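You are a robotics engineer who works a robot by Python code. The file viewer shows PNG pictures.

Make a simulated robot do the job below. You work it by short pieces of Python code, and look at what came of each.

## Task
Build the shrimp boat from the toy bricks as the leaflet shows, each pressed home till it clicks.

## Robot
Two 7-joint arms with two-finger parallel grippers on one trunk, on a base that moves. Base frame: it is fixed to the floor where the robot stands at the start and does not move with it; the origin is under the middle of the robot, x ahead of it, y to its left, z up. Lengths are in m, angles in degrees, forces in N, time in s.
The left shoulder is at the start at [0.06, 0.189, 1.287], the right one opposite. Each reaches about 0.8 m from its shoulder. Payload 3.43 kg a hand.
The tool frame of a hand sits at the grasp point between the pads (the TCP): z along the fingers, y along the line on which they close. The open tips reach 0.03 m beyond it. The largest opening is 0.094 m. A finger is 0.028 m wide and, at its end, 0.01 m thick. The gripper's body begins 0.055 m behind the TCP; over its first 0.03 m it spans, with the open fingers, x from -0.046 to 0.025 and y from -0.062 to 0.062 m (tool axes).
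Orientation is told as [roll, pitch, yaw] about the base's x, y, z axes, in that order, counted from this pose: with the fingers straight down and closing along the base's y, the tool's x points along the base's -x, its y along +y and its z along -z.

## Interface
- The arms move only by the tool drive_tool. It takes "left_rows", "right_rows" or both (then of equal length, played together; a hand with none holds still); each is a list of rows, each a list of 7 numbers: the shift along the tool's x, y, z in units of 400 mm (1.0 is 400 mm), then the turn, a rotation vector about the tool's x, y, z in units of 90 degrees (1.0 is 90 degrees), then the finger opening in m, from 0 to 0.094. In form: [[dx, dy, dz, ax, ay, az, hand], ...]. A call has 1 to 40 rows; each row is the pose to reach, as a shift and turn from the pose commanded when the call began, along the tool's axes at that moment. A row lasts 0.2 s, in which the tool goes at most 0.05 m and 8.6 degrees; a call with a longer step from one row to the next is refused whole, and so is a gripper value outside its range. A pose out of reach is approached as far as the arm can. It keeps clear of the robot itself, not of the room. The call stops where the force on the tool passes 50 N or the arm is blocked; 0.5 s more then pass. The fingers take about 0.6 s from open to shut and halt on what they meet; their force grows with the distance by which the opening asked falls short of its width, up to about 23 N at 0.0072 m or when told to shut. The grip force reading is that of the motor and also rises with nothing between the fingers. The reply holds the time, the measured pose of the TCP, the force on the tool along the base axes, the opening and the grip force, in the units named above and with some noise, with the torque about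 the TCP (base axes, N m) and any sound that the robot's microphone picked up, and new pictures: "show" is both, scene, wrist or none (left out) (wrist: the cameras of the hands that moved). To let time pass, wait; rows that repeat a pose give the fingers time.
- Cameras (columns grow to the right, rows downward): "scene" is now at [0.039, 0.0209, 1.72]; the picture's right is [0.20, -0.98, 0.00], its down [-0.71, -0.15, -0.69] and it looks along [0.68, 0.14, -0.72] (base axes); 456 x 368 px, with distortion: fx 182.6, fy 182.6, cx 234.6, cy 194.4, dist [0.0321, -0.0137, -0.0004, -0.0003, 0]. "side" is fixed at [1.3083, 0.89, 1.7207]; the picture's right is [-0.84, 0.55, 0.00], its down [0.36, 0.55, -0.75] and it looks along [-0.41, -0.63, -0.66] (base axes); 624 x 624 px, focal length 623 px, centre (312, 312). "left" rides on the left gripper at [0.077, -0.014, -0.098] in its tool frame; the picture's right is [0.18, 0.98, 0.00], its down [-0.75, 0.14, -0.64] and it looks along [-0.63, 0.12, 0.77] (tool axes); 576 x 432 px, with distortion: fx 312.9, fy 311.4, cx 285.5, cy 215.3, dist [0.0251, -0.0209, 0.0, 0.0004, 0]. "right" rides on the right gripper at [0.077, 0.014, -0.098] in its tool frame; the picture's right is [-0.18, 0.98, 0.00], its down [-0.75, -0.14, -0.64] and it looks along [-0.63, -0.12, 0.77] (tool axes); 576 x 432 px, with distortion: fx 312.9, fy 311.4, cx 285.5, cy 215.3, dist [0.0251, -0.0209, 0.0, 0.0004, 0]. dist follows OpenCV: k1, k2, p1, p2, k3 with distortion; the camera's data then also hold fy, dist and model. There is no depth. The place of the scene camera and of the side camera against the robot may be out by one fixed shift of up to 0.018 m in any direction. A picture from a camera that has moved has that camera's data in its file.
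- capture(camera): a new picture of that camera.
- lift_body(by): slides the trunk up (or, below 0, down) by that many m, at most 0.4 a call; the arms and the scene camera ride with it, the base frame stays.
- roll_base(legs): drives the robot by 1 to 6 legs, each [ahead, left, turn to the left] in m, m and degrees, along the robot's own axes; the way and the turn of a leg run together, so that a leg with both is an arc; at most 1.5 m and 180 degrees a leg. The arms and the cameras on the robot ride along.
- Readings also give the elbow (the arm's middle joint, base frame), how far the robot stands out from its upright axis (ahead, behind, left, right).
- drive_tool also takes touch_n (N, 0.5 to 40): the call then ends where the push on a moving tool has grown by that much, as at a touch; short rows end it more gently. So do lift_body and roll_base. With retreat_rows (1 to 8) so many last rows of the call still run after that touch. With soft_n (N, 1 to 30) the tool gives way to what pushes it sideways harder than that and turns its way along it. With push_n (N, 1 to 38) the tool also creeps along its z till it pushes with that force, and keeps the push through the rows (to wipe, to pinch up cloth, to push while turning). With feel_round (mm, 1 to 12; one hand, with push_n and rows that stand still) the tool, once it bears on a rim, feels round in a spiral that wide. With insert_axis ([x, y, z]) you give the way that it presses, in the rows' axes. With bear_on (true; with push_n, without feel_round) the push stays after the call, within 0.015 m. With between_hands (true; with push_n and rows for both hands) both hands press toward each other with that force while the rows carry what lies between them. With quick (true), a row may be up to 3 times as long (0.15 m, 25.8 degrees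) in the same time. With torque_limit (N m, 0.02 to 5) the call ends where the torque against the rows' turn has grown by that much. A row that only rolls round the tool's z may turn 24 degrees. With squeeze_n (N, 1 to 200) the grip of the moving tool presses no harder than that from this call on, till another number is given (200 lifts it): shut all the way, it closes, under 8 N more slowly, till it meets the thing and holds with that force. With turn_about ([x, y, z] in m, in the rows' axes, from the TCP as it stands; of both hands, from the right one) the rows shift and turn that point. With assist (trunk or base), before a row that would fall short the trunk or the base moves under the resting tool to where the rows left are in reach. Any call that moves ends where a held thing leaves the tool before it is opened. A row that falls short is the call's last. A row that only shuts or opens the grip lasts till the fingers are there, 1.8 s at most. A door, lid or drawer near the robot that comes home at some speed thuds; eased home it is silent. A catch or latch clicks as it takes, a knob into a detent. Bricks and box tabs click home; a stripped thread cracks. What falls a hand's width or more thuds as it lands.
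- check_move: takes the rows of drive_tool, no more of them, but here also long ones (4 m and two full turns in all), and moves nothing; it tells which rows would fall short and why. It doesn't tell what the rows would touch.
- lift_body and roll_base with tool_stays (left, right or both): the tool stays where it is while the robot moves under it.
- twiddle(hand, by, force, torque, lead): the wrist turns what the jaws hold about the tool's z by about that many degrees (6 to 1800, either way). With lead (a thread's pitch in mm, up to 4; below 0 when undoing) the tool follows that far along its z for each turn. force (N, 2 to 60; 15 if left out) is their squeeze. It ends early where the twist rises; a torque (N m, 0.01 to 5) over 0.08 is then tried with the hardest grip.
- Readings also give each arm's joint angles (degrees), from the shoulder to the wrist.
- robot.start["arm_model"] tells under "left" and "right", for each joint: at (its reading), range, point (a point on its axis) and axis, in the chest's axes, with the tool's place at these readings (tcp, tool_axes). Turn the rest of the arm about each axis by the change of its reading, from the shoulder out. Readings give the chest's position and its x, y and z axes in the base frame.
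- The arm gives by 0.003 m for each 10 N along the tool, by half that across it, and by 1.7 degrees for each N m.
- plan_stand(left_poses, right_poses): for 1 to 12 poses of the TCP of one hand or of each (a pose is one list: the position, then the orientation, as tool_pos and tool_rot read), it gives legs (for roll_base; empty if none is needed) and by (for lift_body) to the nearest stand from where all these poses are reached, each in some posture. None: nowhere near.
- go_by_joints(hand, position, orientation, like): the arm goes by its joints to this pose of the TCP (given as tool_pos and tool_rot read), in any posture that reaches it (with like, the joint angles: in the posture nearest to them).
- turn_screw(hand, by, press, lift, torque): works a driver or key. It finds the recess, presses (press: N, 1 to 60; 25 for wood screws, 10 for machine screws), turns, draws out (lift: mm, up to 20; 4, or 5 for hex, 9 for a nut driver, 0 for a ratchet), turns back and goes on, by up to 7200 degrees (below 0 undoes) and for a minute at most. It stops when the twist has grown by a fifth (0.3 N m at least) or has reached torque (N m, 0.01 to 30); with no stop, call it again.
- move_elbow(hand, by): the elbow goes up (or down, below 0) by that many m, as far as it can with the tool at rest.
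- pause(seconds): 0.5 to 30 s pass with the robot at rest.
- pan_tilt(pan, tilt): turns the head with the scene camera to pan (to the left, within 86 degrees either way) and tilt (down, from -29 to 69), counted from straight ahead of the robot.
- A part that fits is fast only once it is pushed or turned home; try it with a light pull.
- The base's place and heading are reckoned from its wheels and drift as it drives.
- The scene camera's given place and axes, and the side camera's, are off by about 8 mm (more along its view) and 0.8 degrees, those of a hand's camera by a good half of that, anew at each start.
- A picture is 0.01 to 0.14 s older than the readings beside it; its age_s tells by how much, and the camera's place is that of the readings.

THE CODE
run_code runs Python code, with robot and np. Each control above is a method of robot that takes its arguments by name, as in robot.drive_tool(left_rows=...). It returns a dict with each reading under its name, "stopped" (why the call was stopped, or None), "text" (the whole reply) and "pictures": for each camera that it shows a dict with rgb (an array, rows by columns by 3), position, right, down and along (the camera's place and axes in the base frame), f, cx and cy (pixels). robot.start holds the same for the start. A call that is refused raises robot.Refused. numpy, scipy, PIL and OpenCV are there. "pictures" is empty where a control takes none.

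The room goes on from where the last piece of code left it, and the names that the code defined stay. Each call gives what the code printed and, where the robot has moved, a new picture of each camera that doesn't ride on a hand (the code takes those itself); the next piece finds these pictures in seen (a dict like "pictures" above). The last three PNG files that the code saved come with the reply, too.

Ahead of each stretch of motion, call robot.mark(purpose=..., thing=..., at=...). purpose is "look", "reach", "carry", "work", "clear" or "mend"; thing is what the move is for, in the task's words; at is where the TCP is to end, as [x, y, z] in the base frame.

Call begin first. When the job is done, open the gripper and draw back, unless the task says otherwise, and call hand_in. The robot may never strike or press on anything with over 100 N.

Request:
begin()

```text
The code runs in /workdir/runs/start0.
time: 0.0
left_tool_pos: [0.3401, 0.2343, 1.2635]
left_tool_rot: [0.0, 0.0, 0.0]
left_contact_force: [0.1, 0.1, 0.6]
left_torque: [-0.02, 0.01, 0.0]
left_finger_gap: 0.0939
left_finger_force: 0.1
left_joint angles: [9.3, 3.0, -2.0, 125.7, 0.0, 53.4, -9.3]
left_elbow: [0.1054, 0.1956, 1.6049]
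right_tool_pos: [0.3314, -0.1148, 1.2383]
right_tool_rot: [-0.1, 0.0, 0.0]
right_contact_force: [-0.6, 0.0, -0.1]
right_torque: [0.0, 0.01, -0.02]
right_finger_gap: 0.0939
right_finger_force: 0.0
right_joint angles: [-15.3, 0.3, 6.8, 124.8, 0.0, 48.1, 15.3]
right_elbow: [0.1133, -0.1714, 1.5993]
trunk travel left (down, up): [-0.859, 0.131]
robot x, y, heading: [-0.0, 0.0027, 0.1]
stands out: [0.387, 0.23, 0.297, 0.269]
chest position: [0.0008, 0.0001, 1.2866]
chest axes: [[1.0, 0.0, -0.0007], [0.0, 1.0, -0.0003], [0.0007, 0.0003, 1.0]]
head pan, tilt: [11.8, 46.3]
at 0 s; pictures: scene, side
```

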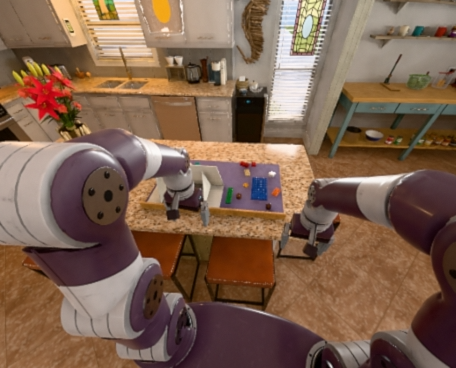

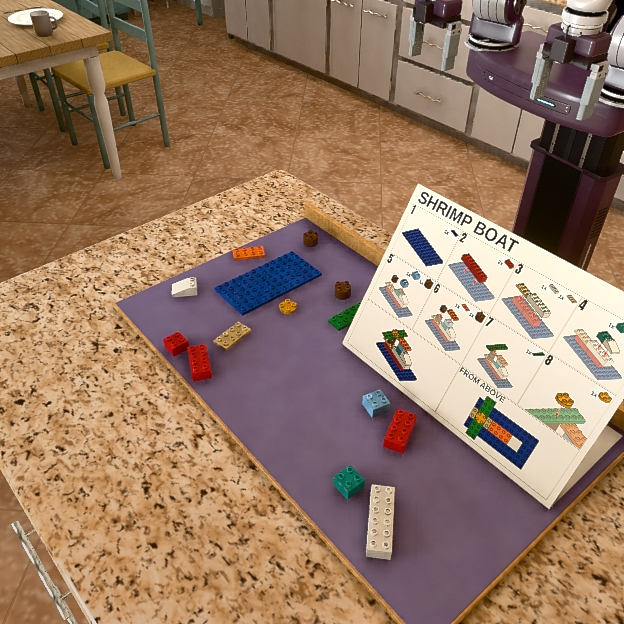

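```python
from PIL import Image
import cv2, os
print(robot.start.keys())
print(robot.start['pictures'].keys())
for k,p in robot.start['pictures'].items():
    print(k,{a:b for a,b in p.items() if a!='rgb'})
print(robot.start['arm_model'])
def save(rgb,name,box=None,s=1):
    im=Image.fromarray(np.asarray(rgb).astype(np.uint8))
    if box: im=im.crop(box)
    im=im.resize((int(im.width*s),int(im.height*s)),Image.LANCZOS)
    im.save(name)
side=robot.start['pictures']['side']
save(side['rgb'],'leaf.png',(330,170,624,520),4)
save(side['rgb'],'bricks.png',(130,200,400,400),5)
save(robot.start['pictures']['scene']['rgb'],'scene.png',(120,130,330,250),6)
```

```text
dict_keys(['stopped', 'text', 'time', 'left_tool_pos', 'left_tool_rot', 'left_contact_force', 'left_torque', 'left_finger_gap', 'left_finger_force', 'left_joint angles', 'left_elbow', 'right_tool_pos', 'right_tool_rot', 'right_contact_force', 'right_torque', 'right_finger_gap', 'right_finger_force', 'right_joint angles', 'right_elbow', 'trunk travel left (down, up)', 'robot x, y, heading', 'stands out', 'chest position', 'chest axes', 'head pan, tilt', 'pictures', 'arm_model'])
dict_keys(['scene', 'right', 'left', 'side'])
scene {'position': array([0.039 , 0.0209, 1.72  ]), 'right': array([ 2.042e-01, -9.789e-01,  1.000e-04]), 'down': array([-0.7088, -0.1479, -0.6897]), 'along': array([ 0.6752,  0.1407, -0.7241]), 'f': 182.6, 'cx': 234.6, 'cy': 194.4, 'fy': 182.6, 'dist': array([ 0.0321, -0.0137, -0.0004, -0.0003,  0.    ]), 'model': 'radial', 'age_s': 0.093}
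right {'position': array([ 0.2535, -0.0997,  1.3357]), 'right': array([ 1.860e-01,  9.825e-01, -3.000e-04]), 'down': array([ 0.7542, -0.1426,  0.641 ]), 'along': array([ 0.6298, -0.1194, -0.7675]), 'f': 312.9, 'cx': 285.5, 'cy': 215.3, 'fy': 311.4, 'dist': array([ 0.0251, -0.0209,  0.    ,  0.0004,  0.    ]), 'model': 'radial', 'age_s': 0.094}
left {'position': array([0.2647, 0.2212, 1.3623]), 'right': array([-1.851e-01,  9.827e-01,  4.000e-04]), 'down': array([0.7546, 0.142 , 0.6405]), 'along': array([ 0.6294,  0.1189, -0.768 ]), 'f': 312.9, 'cx': 285.5, 'cy': 215.3, 'fy': 311.4, 'dist': array([ 0.0251, -0.0209,  0.    ,  0.0004,  0.    ]), 'model': 'radial', 'age_s': 0.083}
side {'position': array([1.3083, 0.89  , 1.7207]), 'right': array([-0.836 ,  0.5487,  0.    ]), 'down': array([ 0.3627,  0.5527, -0.7503]), 'along': array([-0.4117, -0.6273, -0.6611]), 'f': 622.7, 'cx': 312.0, 'cy': 312.0, 'age_s': 0.1}
{'left': {'at': [9.33, 2.99, -2.03, 125.67, 0.0, 53.37, -9.33], 'range': [[-129.0, 129.0], [-18.0, 155.0], [-26.0, 95.0], [2.0, 147.0], [-164.0, 164.0], [-115.0, 55.0], [-172.0, 172.0]], 'point': [[0.0591, 0.1885, -0.0995], [0.0591, 0.1885, 0.0005], [0.0671, 0.1898, 0.159], [0.1039, 0.1958, 0.3172], [0.1928, 0.2104, 0.2935], [0.3386, 0.2344, 0.1839], [0.3386, 0.2344, 0.1139]], 'axis': [[-0.0007, -0.0003, 1.0], [-0.1621, 0.9868, 0.0001], [-0.1621, 0.9868, 0.0001], [-0.1621, 0.9868, 0.0001], [-0.7923, -0.1303, 0.5961], [-0.1621, 0.9868, 0.0001], [-0.0006, -0.0002, 1.0]], 'slides': [False, False, False, False, False, False, False], 'tcp': [0.3387, 0.2344, -0.0211], 'tool_axes': [[-1.0, 0.0001, -0.0006], [0.0001, 1.0, 0.0002], [0.0006, 0.0002, -1.0]]}, 'right': {'at': [-15.27, 0.32, 6.82, 124.8, 0.0, 48.06, 15.26], 'range': [[-129.0, 129.0], [-18.0, 155.0], [-26.0, 95.0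], [2.0, 147.0], [-164.0, 164.0], [-115.0, 55.0], [-172.0, 172.0]], 'point': [[0.0591, -0.1891, -0.0996], [0.0591, -0.1892, 0.0004], [0.0598, -0.189, 0.1592], [0.1119, -0.1748, 0.3124], [0.1964, -0.1517, 0.2804], [0.3285, -0.1156, 0.1576], [0.3286, -0.1156, 0.0876]], 'axis': [[0.0007, 0.0003, -1.0], [-0.2634, 0.9647, 0.0001], [-0.2634, 0.9647, 0.0001], [-0.2634, 0.9647, 0.0001], [0.7181, 0.1961, -0.6678], [-0.2634, 0.9647, 0.0001], [0.0007, 0.0003, -1.0]], 'slides': [False, False, False, False, False, False, False], 'tcp': [0.3287, -0.1156, -0.0474], 'tool_axes': [[-1.0, -0.0001, -0.0007], [-0.0001, 1.0, 0.0003], [0.0007, 0.0003, -1.0]]}}
at 0 s; pictures: leaf.png, bricks.png, scene.png
```

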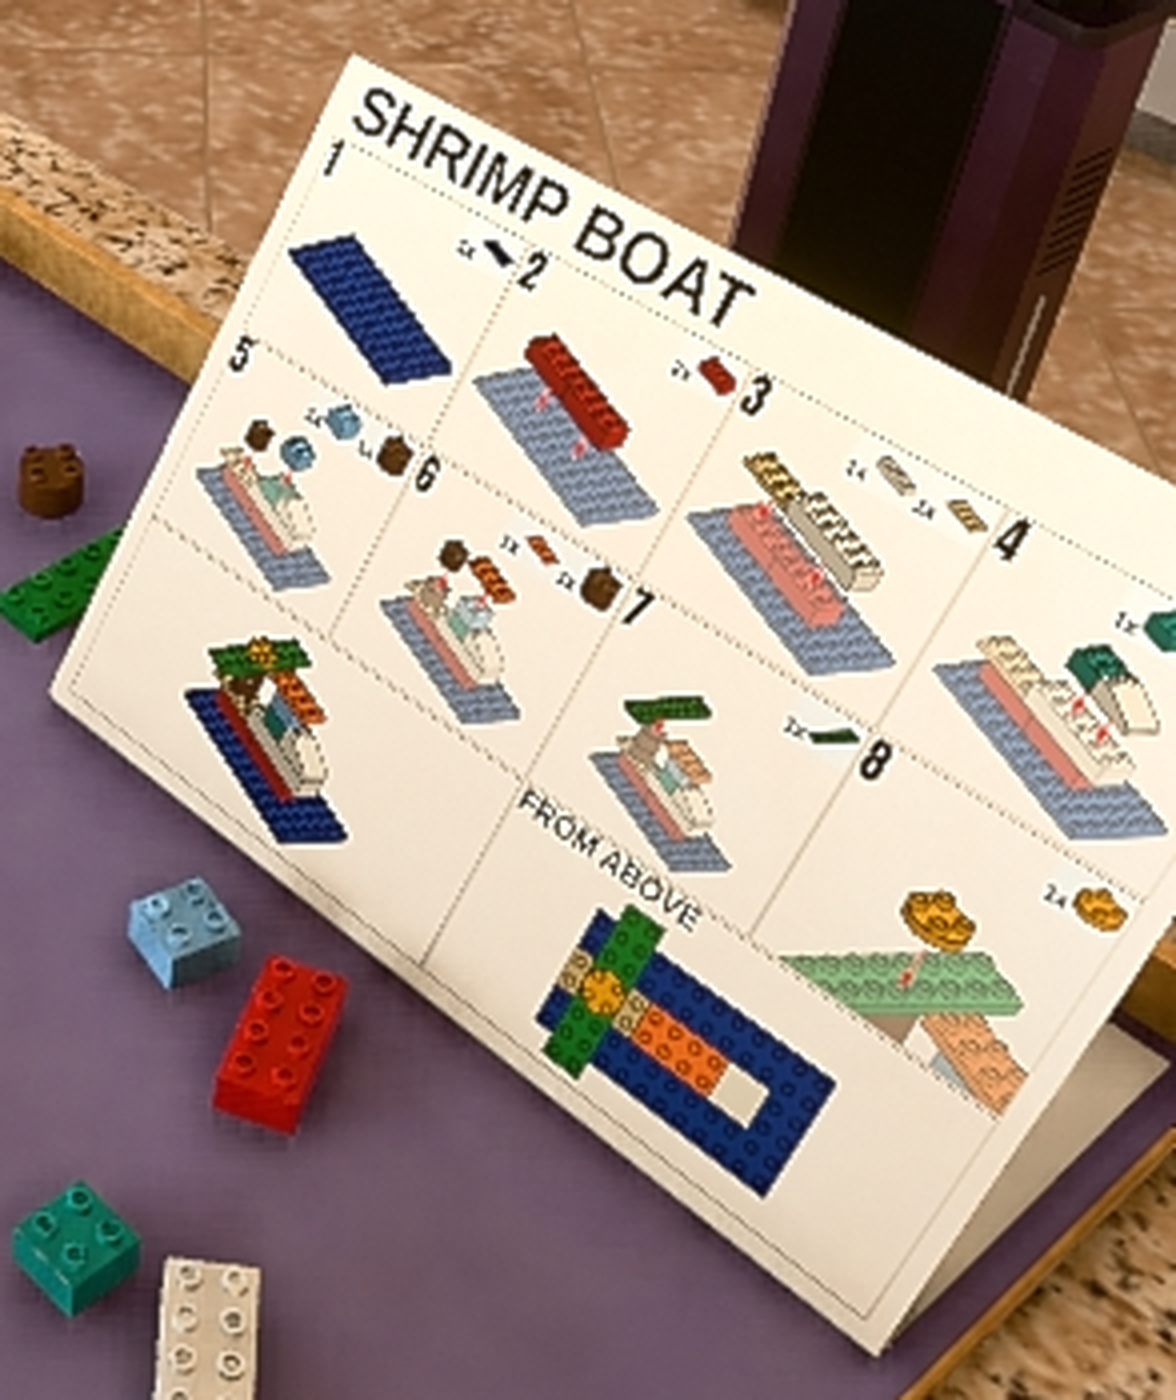

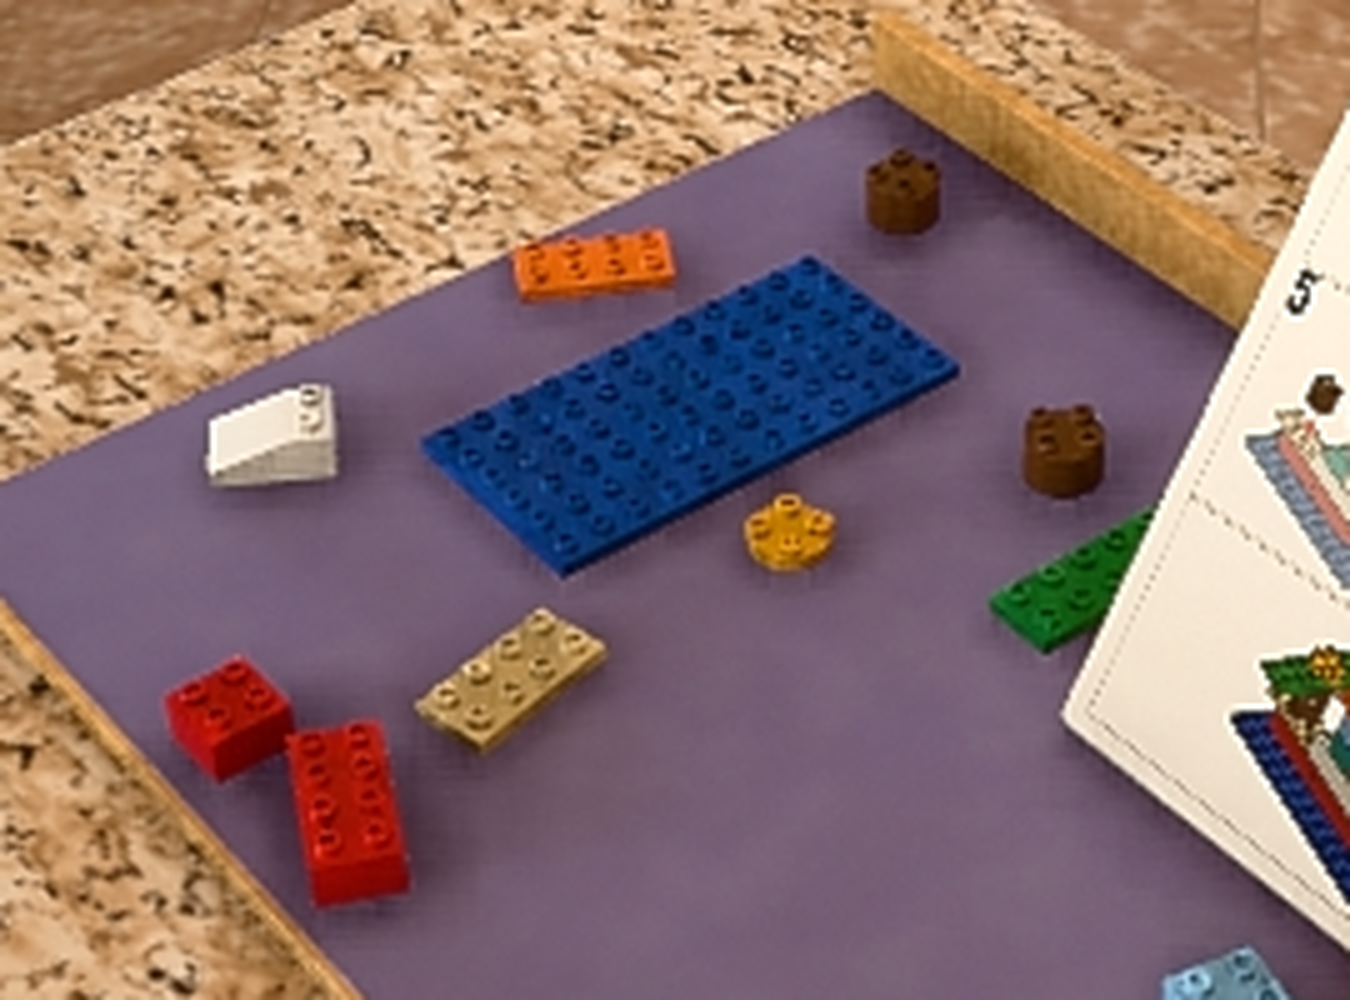

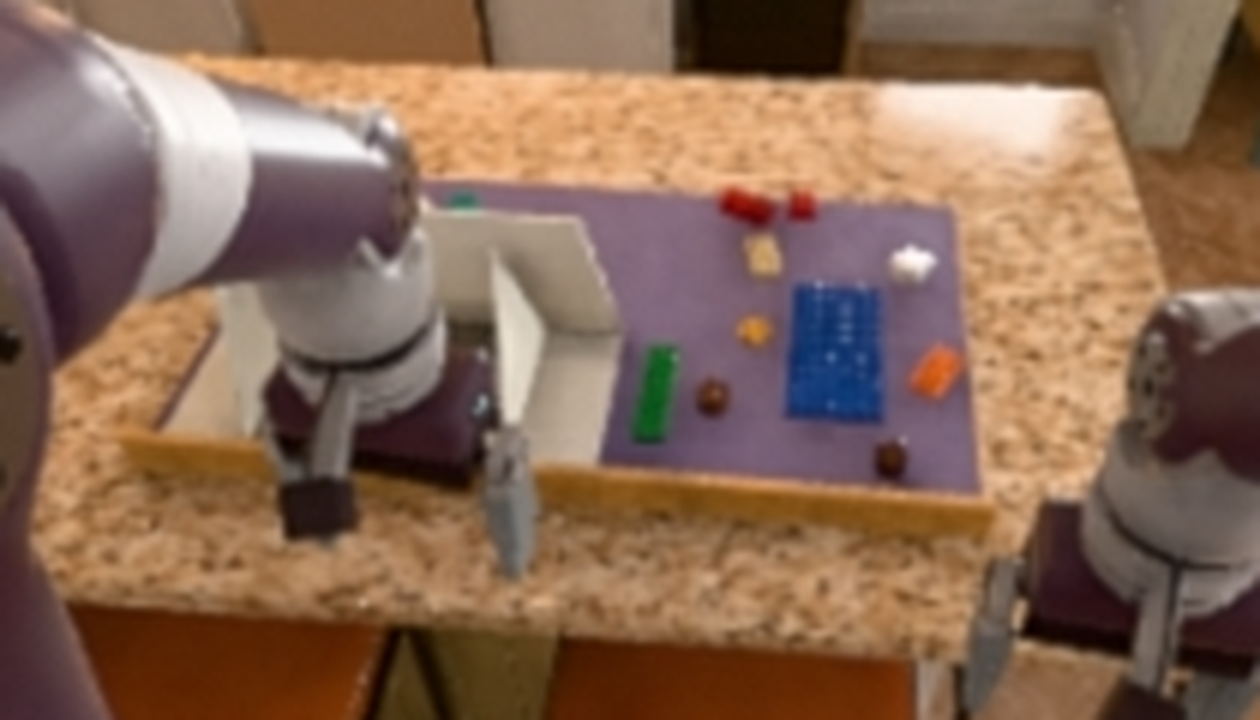

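```python
def K_of(p):
    return np.array([[p['f'],0,p['cx']],[0,p.get('fy',p['f']),p['cy']],[0,0,1.]]), np.array(p.get('dist',np.zeros(5)),float)
def R_of(p):
    R=np.stack([p['right'],p['down'],p['along']],1)
    u,s,vt=np.linalg.svd(R); return u@vt
def ray(p,uv):
    K,d=K_of(p)
    uv=np.array(uv,float).reshape(-1,1,2)
    n=cv2.undistortPoints(uv,K,d).reshape(-1,2)
    v=np.c_[n,np.ones(len(n))]@R_of(p).T
    return v/np.linalg.norm(v,axis=1,keepdims=True)
def onz(p,uv,z):
    v=ray(p,uv); t=(z-p['position'][2])/v[:,2]
    return p['position']+v*t[:,None]
def proj(p,X):
    K,d=K_of(p)
    Xc=(np.array(X,float).reshape(-1,3)-p['position'])@R_of(p)
    return cv2.projectPoints(Xc,np.zeros(3),np.zeros(3),K,d)[0].reshape(-1,2)
def tri(obs):
    A=np.zeros((3,3));b=np.zeros(3)
    for p,uv in obs:
        v=ray(p,uv)[0];M=np.eye(3)-np.outer(v,v);A+=M;b+=M@p['position']
    X=np.linalg.solve(A,b)
    return X,[np.linalg.norm(np.cross(X-p['position'],ray(p,uv)[0])) for p,uv in obs]
np.set_printoptions(precision=4,suppress=True,linewidth=150)
P0=robot.start['pictures']; scene=P0['scene']
sc=lambda x,y:(120+x/6-.5,130+y/6-.5); sd=lambda x,y:(130+x/5-.5,200+y/5-.5)
for n,a,b in [('blue nl',(787,416),(960,366)),('blue nr',(883,421),(812,256)),('blue fr',(880,288),(422,441)),('blue fl',(795,283),(563,568)),('yellow',(754,329),(790,528)),('red22',(802,203),(228,695)),('brown',(712,392),(1064,428))]:
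    print(n,tri([(scene,sc(*a)),(side,sd(*b))]))
save(P0['left']['rgb'],'l.png',s=2);save(P0['right']['rgb'],'r.png',s=2);save(scene['rgb'],'scene.png',s=3)
```

```text
blue nl (array([0.7452, 0.0718, 0.9491]), [np.float64(0.003125609684233155), np.float64(0.0031256096842333047)])
blue nr (array([ 0.757 , -0.0193,  0.9517]), [np.float64(0.005067084433974278), np.float64(0.005067084433974029)])
blue fr (array([0.9488, 0.0004, 0.9506]), [np.float64(0.004961144330266926), np.float64(0.004961144330266938)])
blue fl (array([0.9379, 0.0917, 0.9487]), [np.float64(0.0027228841061879548), np.float64(0.0027228841061880398)])
yellow (array([0.8561, 0.1219, 0.9511]), [np.float64(0.003477965321714025), np.float64(0.003477965321713723)])
red22 (array([1.0724, 0.1004, 0.9576]), [np.float64(0.006395260450740627), np.float64(0.006395260450740596)])
brown (array([0.7457, 0.1444, 0.9662]), [np.float64(0.0034299495728765134), np.float64(0.003429949572876452)])
at 0 s; pictures: l.png, r.png, scene.png
```

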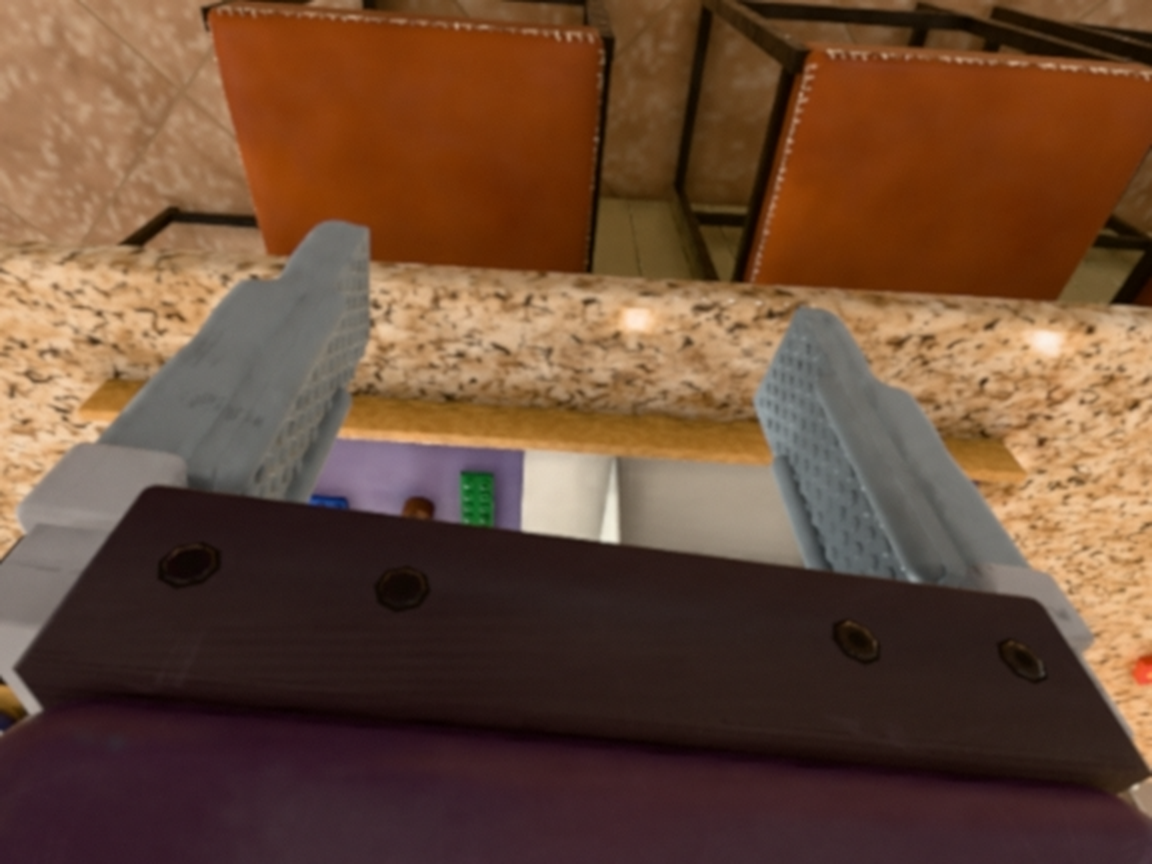

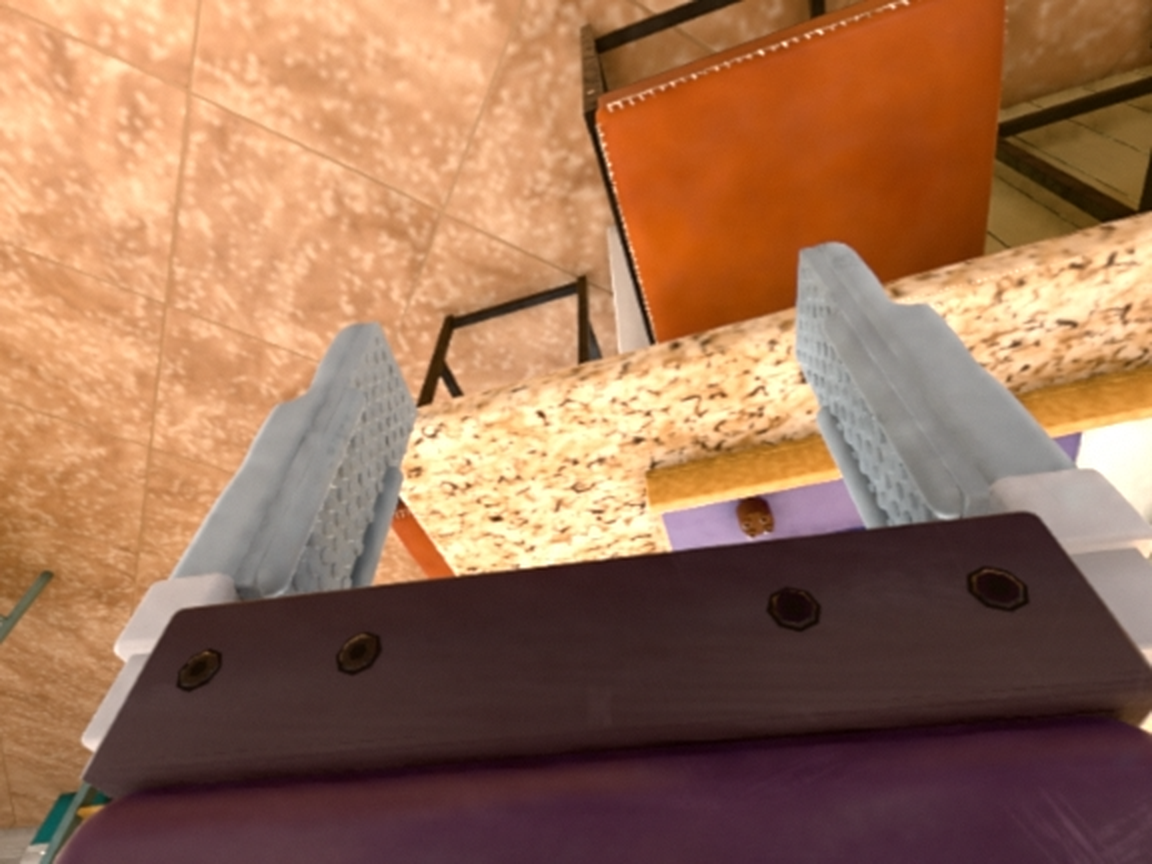

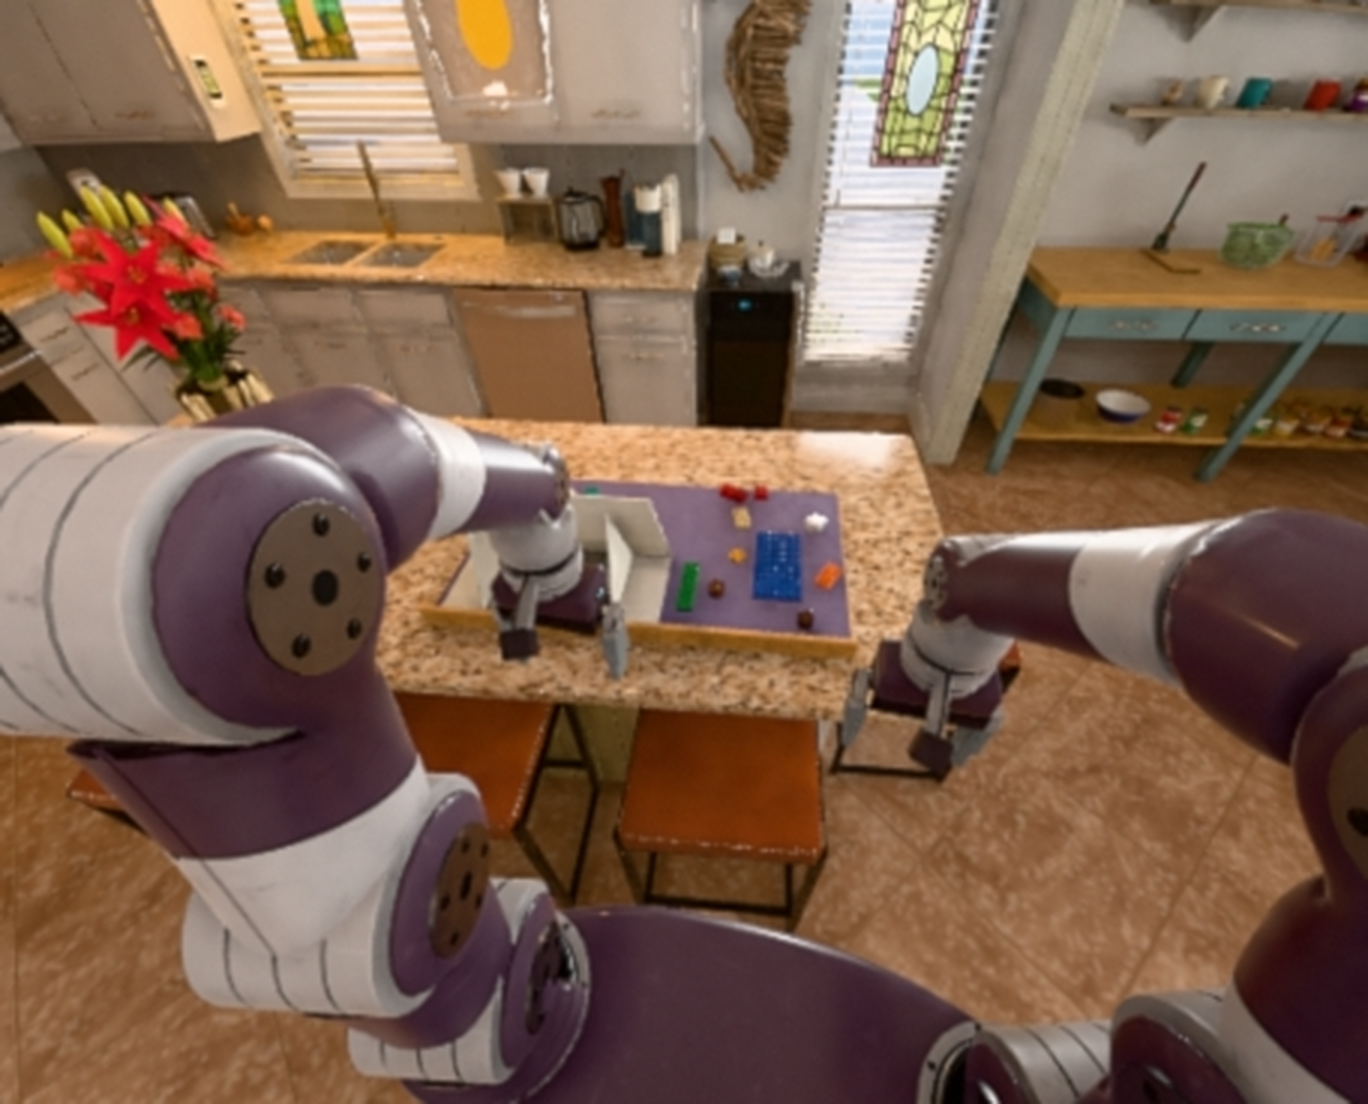

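```python
def ortho(p,z,x0,x1,y0,y1,res,grid=None):
    xs=np.arange(x1,x0,-res);ys=np.arange(y1,y0,-res)
    X,Y=np.meshgrid(xs,ys,indexing='ij')
    W=np.stack([X,Y,np.full_like(X,z)],-1).reshape(-1,3)
    Xc=(W-p['position'])@R_of(p)
    K,d=K_of(p)
    n=Xc[:,:2]/Xc[:,2:3]; r2=(n**2).sum(1)
    rad=1+d[0]*r2+d[1]*r2**2
    u=K[0,0]*(n[:,0]*rad+2*d[2]*n[:,0]*n[:,1]+d[3]*(r2+2*n[:,0]**2))+K[0,2]
    v=K[1,1]*(n[:,1]*rad+d[2]*(r2+2*n[:,1]**2)+2*d[3]*n[:,0]*n[:,1])+K[1,2]
    bad=(Xc[:,2]<=0)|(r2>3.2);u[bad]=-10;v[bad]=-10
    im=cv2.remap(np.ascontiguousarray(p['rgb']).astype(np.uint8),u.reshape(X.shape).astype(np.float32),v.reshape(X.shape).astype(np.float32),cv2.INTER_CUBIC)
    if grid:
        for x in np.arange(np.ceil(x0/grid)*grid,x1,grid):
            r=int((x1-x)/res);cv2.line(im,(0,r),(im.shape[1],r),(0,255,255),1);cv2.putText(im,'x%.2f'%x,(2,r-2),0,0.45,(255,255,255),1)
        for y in np.arange(np.ceil(y0/grid)*grid,y1,grid):
            c=int((y1-y)/res);cv2.line(im,(c,0),(c,im.shape[0]),(0,255,255),1);cv2.putText(im,'y%.2f'%y,(c+2,12),0,0.45,(255,255,255),1)
    return im
save(ortho(scene,0,-1,3.5,-2.8,2.2,0.004,0.5),'floor.png')
save(ortho(side,0,-3,1.5,-3.5,1.5,0.004,0.5),'floor2.png')
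a=ortho(scene,0.93,0.3,1.6,-0.5,1.3,0.002,0.2);b=ortho(side,0.93,0.3,1.6,-0.5,1.3,0.002,0.2)
save(np.vstack([a,b]),'top.png')
```

```text
at 0 s; pictures: floor.png, floor2.png, top.png
```

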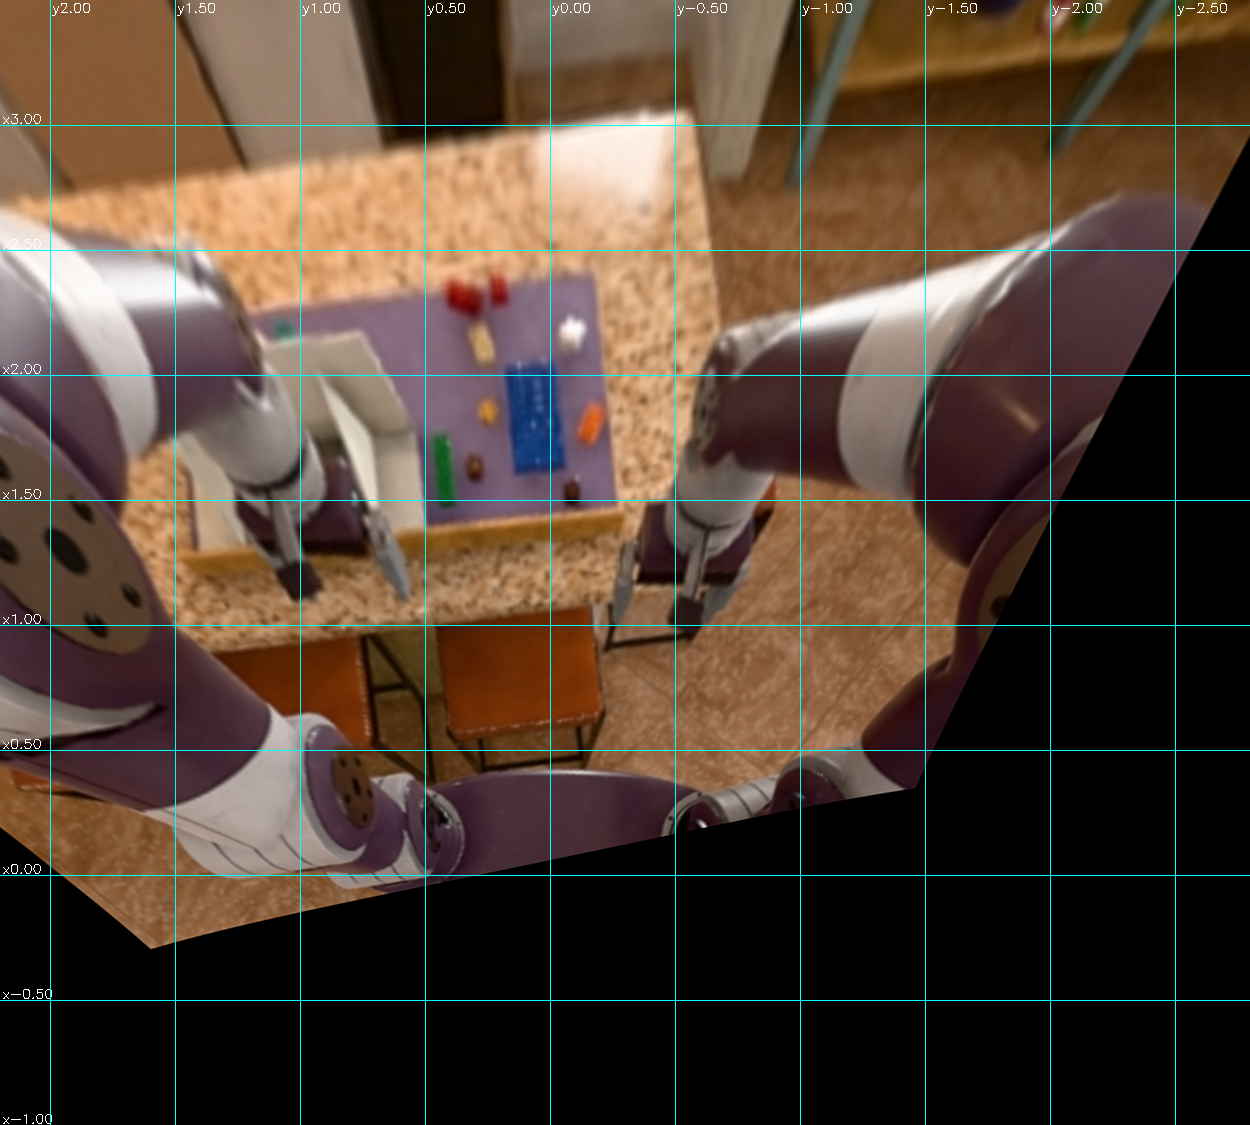

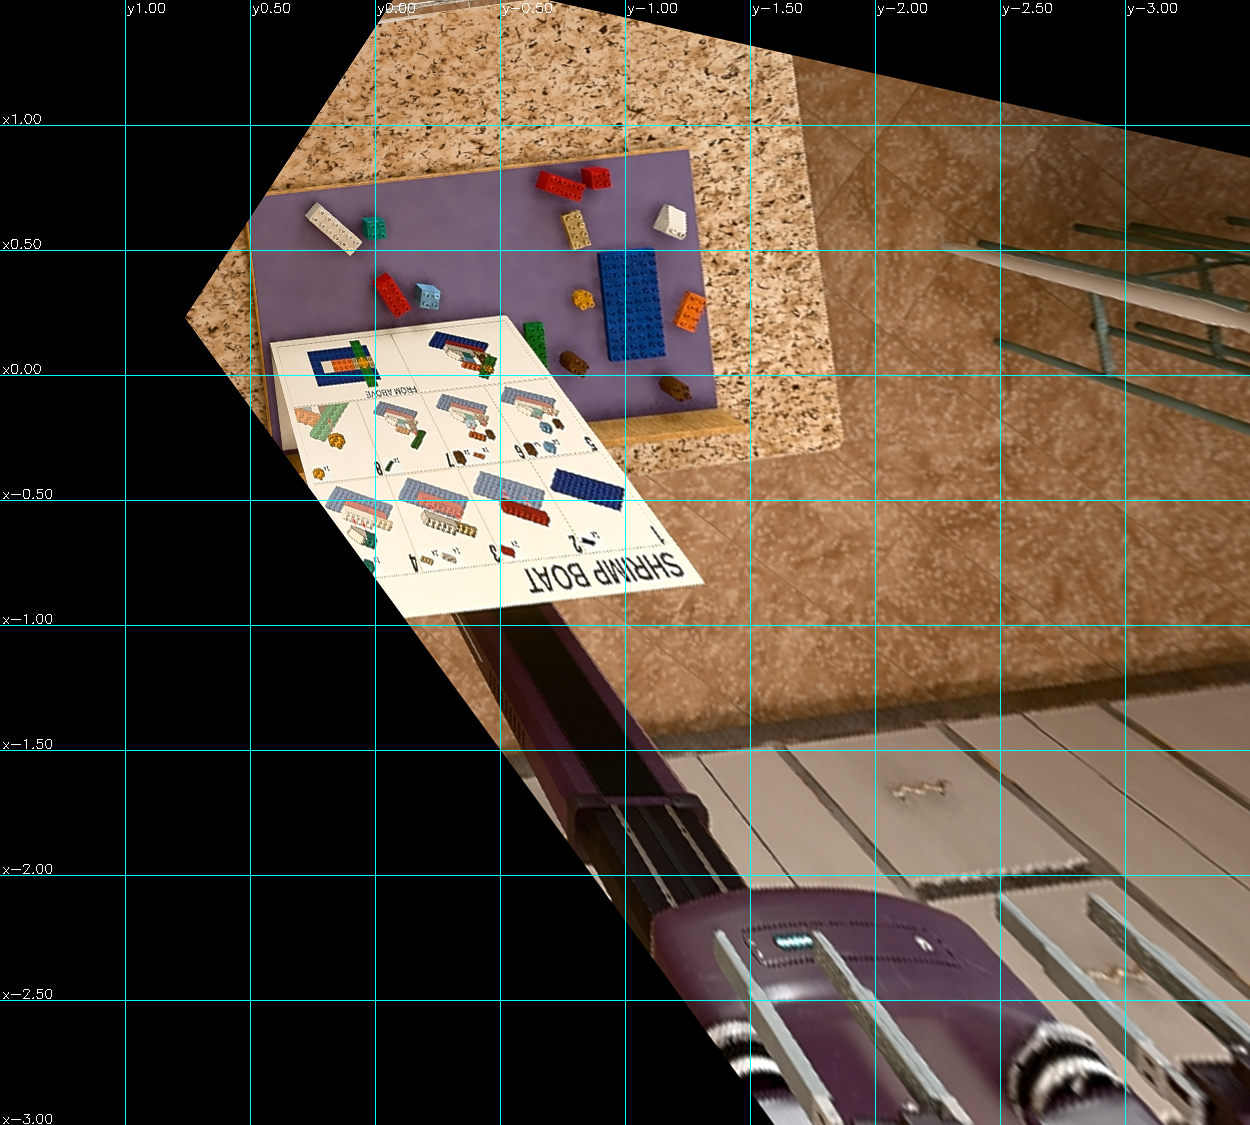

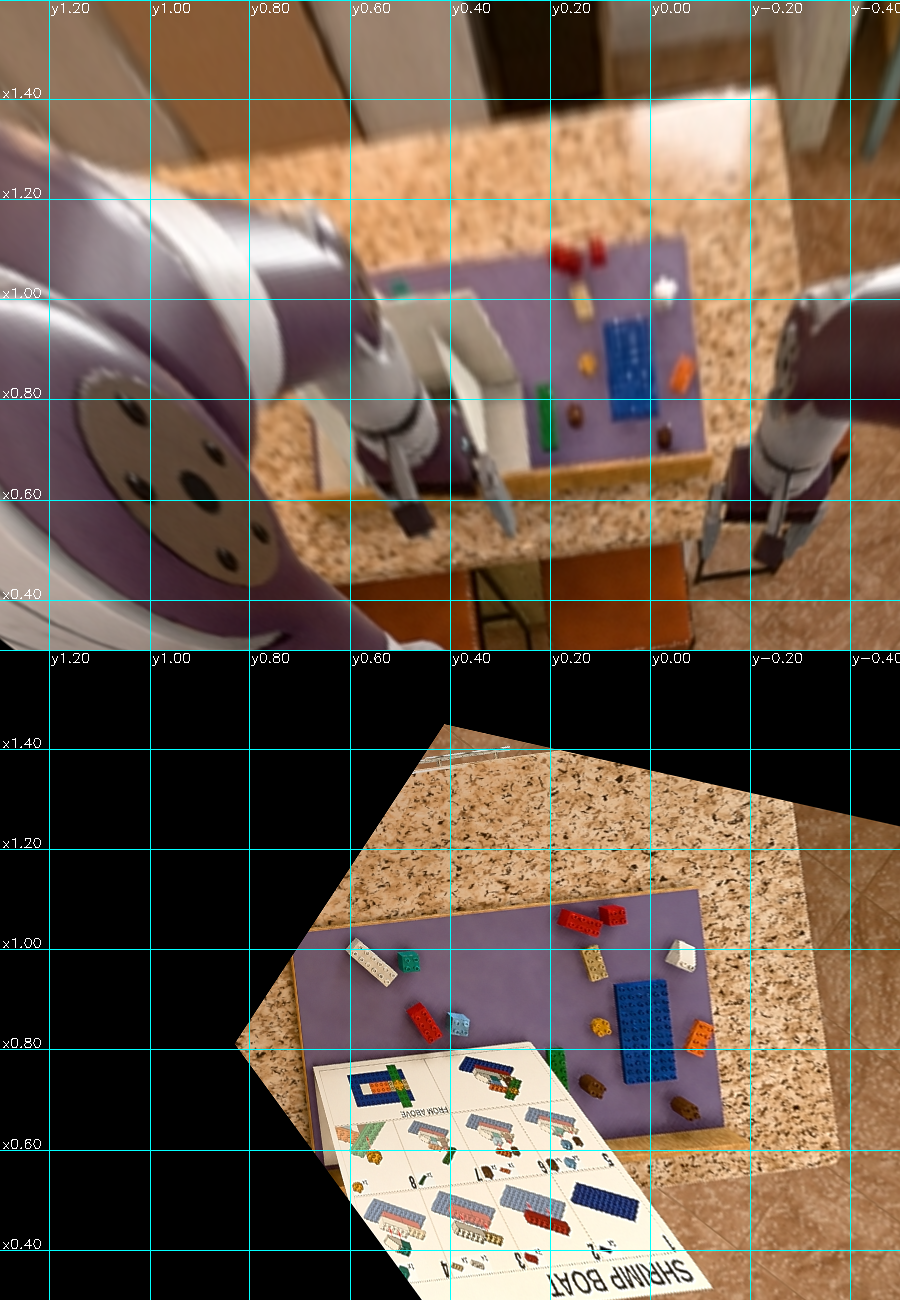

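```python
fr=[robot.capture(camera='side')['pictures']['side'] for i in range(12)]
A=np.stack([f['rgb'].astype(np.float32) for f in fr]);print(A.std(0).mean())
sideavg=dict(side);sideavg['rgb']=A.mean(0)
lf=lambda x,y:(330+x/4-.5,170+y/4-.5)
# leaflet plane
BL=onz(side,lf(50,692),0.943)[0];BR=onz(side,lf(878,1357),0.943)[0]
ex=(BR-BL)/np.linalg.norm(BR-BL);print(BL,BR,np.linalg.norm(BR-BL))
v=ray(side,lf(353,54))[0];t=((BL-side['position'])@ex)/(v@ex);TL=side['position']+t*v;print(TL,np.linalg.norm(TL-BL))
ey=(TL-BL)/np.linalg.norm(TL-BL)
def rect(p,O,ex,ey,a0,a1,b0,b1,res):
    aa,bb=np.meshgrid(np.arange(a0,a1,res),np.arange(b1,b0,-res))
    W=O+aa[...,None]*ex+bb[...,None]*ey
    Xc=(W.reshape(-1,3)-p['position'])@R_of(p);K,d=K_of(p)
    n=Xc[:,:2]/Xc[:,2:3]; r2=(n**2).sum(1);rad=1+d[0]*r2+d[1]*r2**2
    u=K[0,0]*(n[:,0]*rad+2*d[2]*n[:,0]*n[:,1]+d[3]*(r2+2*n[:,0]**2))+K[0,2]
    v=K[1,1]*(n[:,1]*rad+d[2]*(r2+2*n[:,1]**2)+2*d[3]*n[:,0]*n[:,1])+K[1,2]
    bad=(Xc[:,2]<=0)|(r2>3.2);u[bad]=-10;v[bad]=-10
    return np.clip(cv2.remap(np.ascontiguousarray(p['rgb']).astype(np.float32),u.reshape(aa.shape).astype(np.float32),v.reshape(aa.shape).astype(np.float32),cv2.INTER_LANCZOS4),0,255).astype(np.uint8)
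Wl=np.linalg.norm(BR-BL);Hl=np.linalg.norm(TL-BL)
save(rect(sideavg,BL,ex,ey,0,Wl,0,Hl,0.0003),'leaf.png')
save(rect(sideavg,BL,ex,ey,0,Wl,0,Hl*0.33,0.00025),'leafb.png')
save(rect(sideavg,BL,ex,ey,Wl*.25,Wl,Hl*.58,Hl*0.92,0.0002),'leaft.png')
```

```text
0.71184206
[0.8244 0.2506 0.943 ] [0.7755 0.6789 0.943 ] 0.4310981496454327
[0.6714 0.2331 1.2086] 0.30697982671444335
at 0 s; pictures: leaf.png, leafb.png, leaft.png
```

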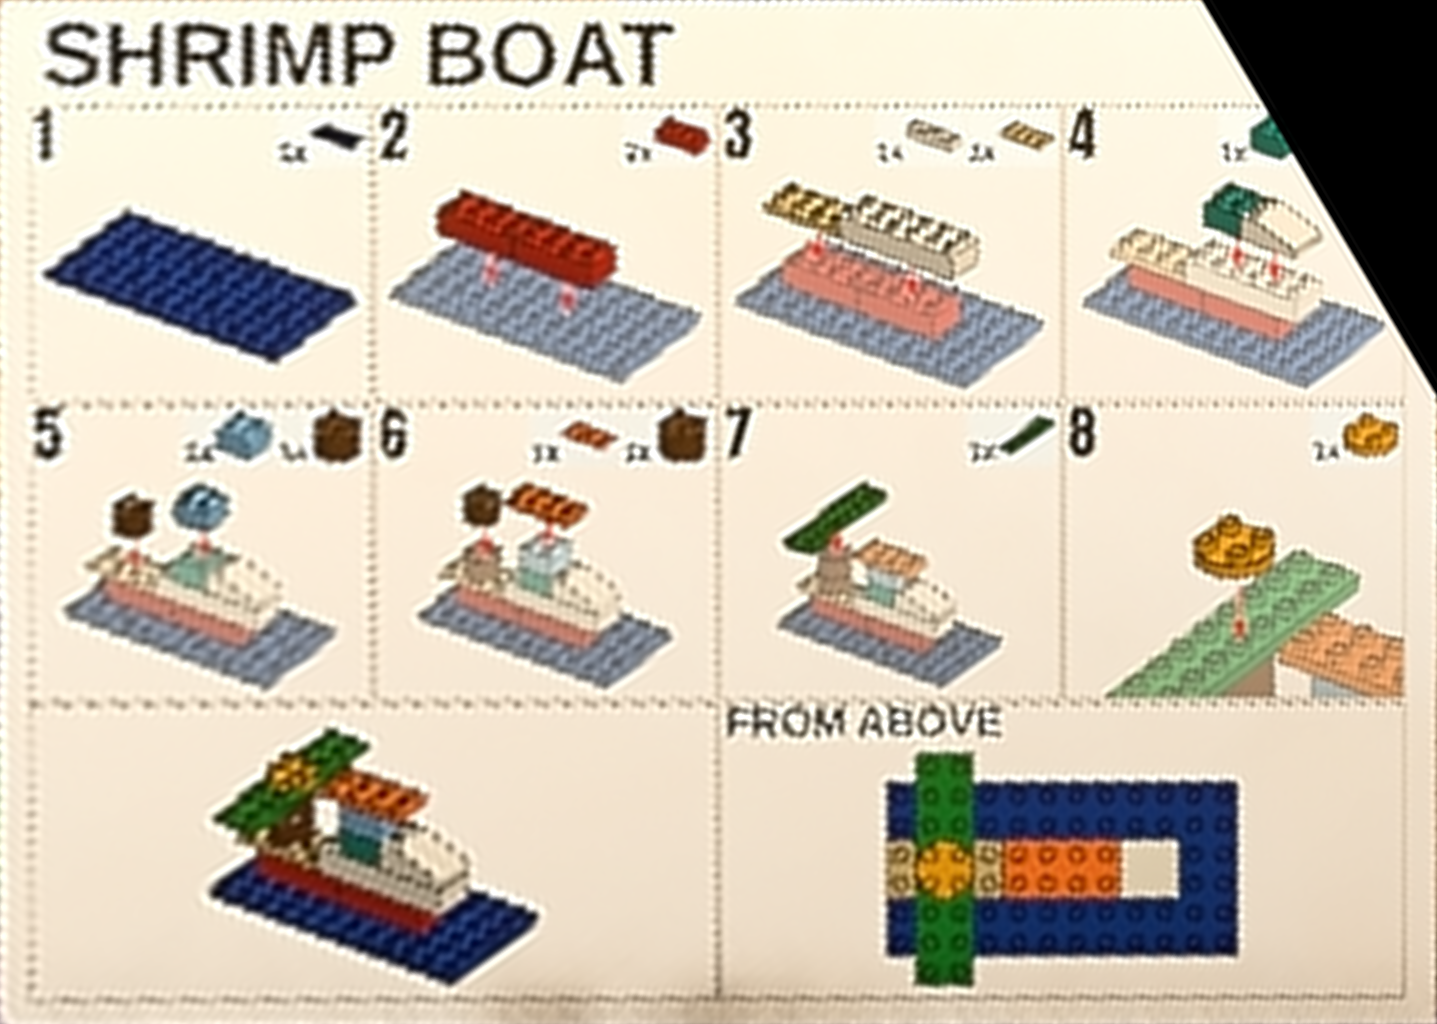

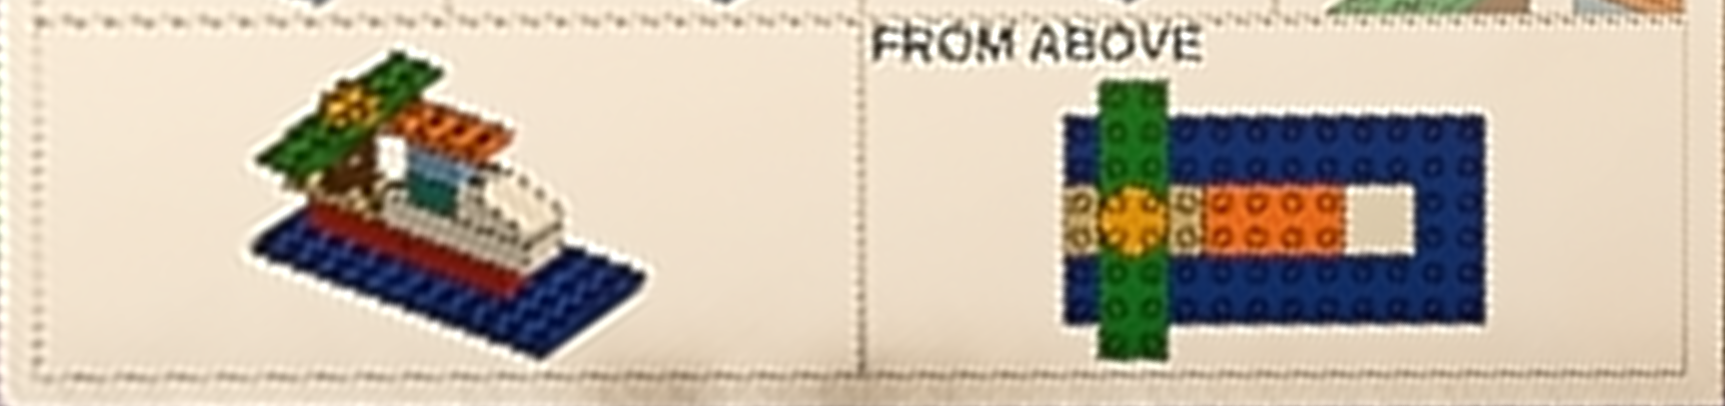

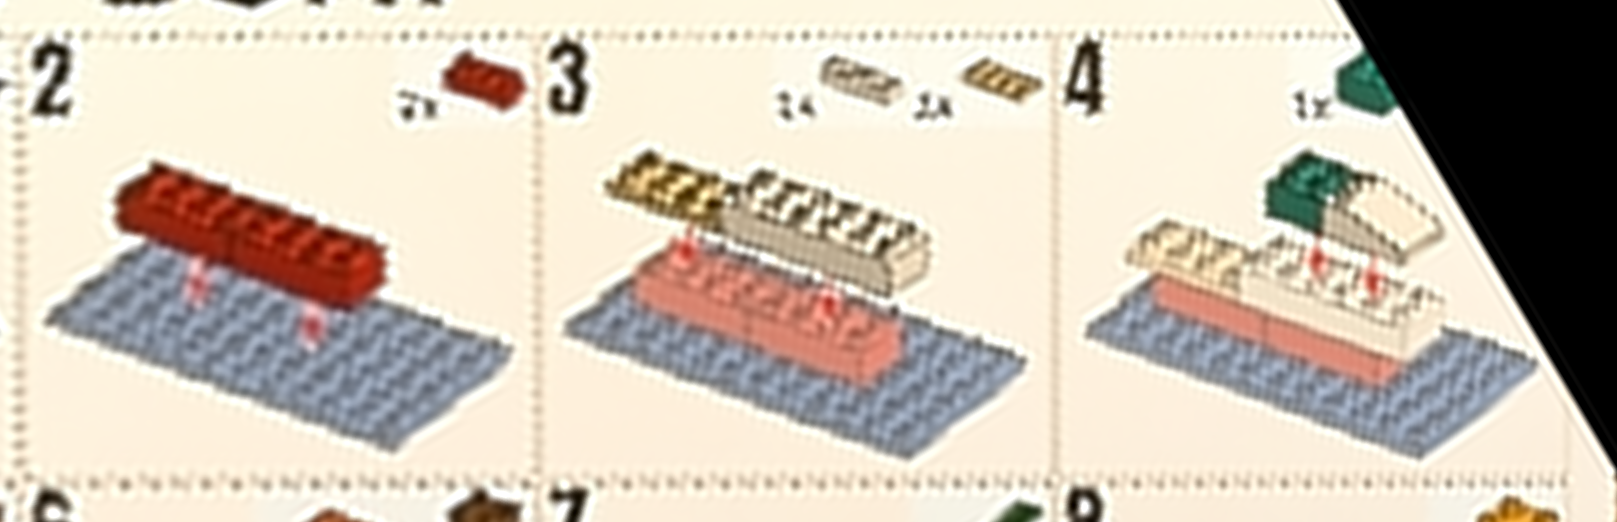

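```python
items=dict(blue=((269,281),0.949),orange=((248.5,252),0.949),slope=((184,284),0.96),tan=((232,334),0.949),red22=((175,339),0.962),redA=((199,358),0.962),yellow=((287.5,305),0.949),brownA=((310,235),0.962),brownB=((342,285.5),0.962),lblue=((375,398),0.962),redB=((400,427),0.962),teal=((349,477),0.962),white=((381,518),0.962))
I0={k:onz(side,*v)[0] for k,v in items.items()}
for k,v in I0.items(): print(k,v)
for k in ['blue','white','redB','redA','brownA']:
    for h in ['left','right']:
        for yaw in [7,97,187]:
            try:
                r=robot.plan_stand(**{h+'_poses':[list(I0[k]+[0,0,0.02])+[0,0,yaw]]})
                print(k,h,yaw,r['text'] if r else r)
            except Exception as e: print(k,h,yaw,'ERR',e)
```

```text
blue [0.848 0.033 0.949]
orange [ 0.8346 -0.0753  0.949 ]
slope [ 0.9977 -0.0375  0.96  ]
tan [0.9812 0.1288 0.949 ]
red22 [1.0764 0.098  0.962 ]
redA [1.0614 0.1636 0.962 ]
yellow [0.8556 0.1154 0.949 ]
brownA [ 0.7024 -0.041   0.962 ]
brownB [0.7446 0.1371 0.962 ]
lblue [0.8656 0.3985 0.962 ]
redB [0.8691 0.4653 0.962 ]
teal [0.986  0.4945 0.962 ]
white [0.9876 0.5699 0.962 ]
blue left 7 legs: [[0.375, -0.375, 0.0]]
by: -0.1
blue left 97 legs: [[0.375, -0.375, 0.0]]
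by: -0.1
blue left 187 legs: [[0.375, -0.375, 0.0]]
by: -0.1
blue right 7 legs: [[0.375, -0.375, 0.0], [0.0, 0.0, 90.0]]
by: 0.0
blue right 97 legs: [[0.375, -0.375, 0.0], [0.0, 0.0, 90.0]]
by: 0.0
blue right 187 legs: [[0.375, -0.375, 0.0], [0.0, 0.0, 90.0]]
by: 0.0
white left 7 legs: None
by: None
white left 97 legs: None
by: None
white left 187 legs: None
by: None
white right 7 legs: None
by: None
white right 97 legs: None
by: None
white right 187 legs: None
by: None
redB left 7 legs: None
by: None
redB left 97 legs: None
by: None
redB left 187 legs: None
by: None
redB right 7 legs: None
by: None
redB right 97 legs: None
by: None
redB right 187 legs: None
by: None
redA left 7 legs: [[0.6, -0.375, 0.0]]
by: -0.1
redA left 97 legs: [[0.6, -0.375, 0.0]]
by: -0.1
redA left 187 legs: [[0.6, -0.375, 0.0]]
by: -0.1
redA right 7 legs: None
by: None
redA right 97 legs: None
by: None
redA right 187 legs: None
by: None
brownA left 7 legs: [[0.225, -0.375, 0.0]]
by: 0.0
brownA left 97 legs: [[0.225, -0.375, 0.0]]
by: 0.0
brownA left 187 legs: [[0.225, -0.375, 0.0]]
by: 0.0
brownA right 7 legs: [[0.075, 0.0, 0.0], [0.0, 0.0, 30.0]]
by: -0.1
brownA right 97 legs: [[0.075, 0.0, 0.0], [0.0, 0.0, 30.0]]
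by: -0.1
brownA right 187 legs: [[0.075, -0.15, 0.0], [0.0, 0.0, 60.0]]
by: 0.0
at 0 s; pictures: scene, side
```

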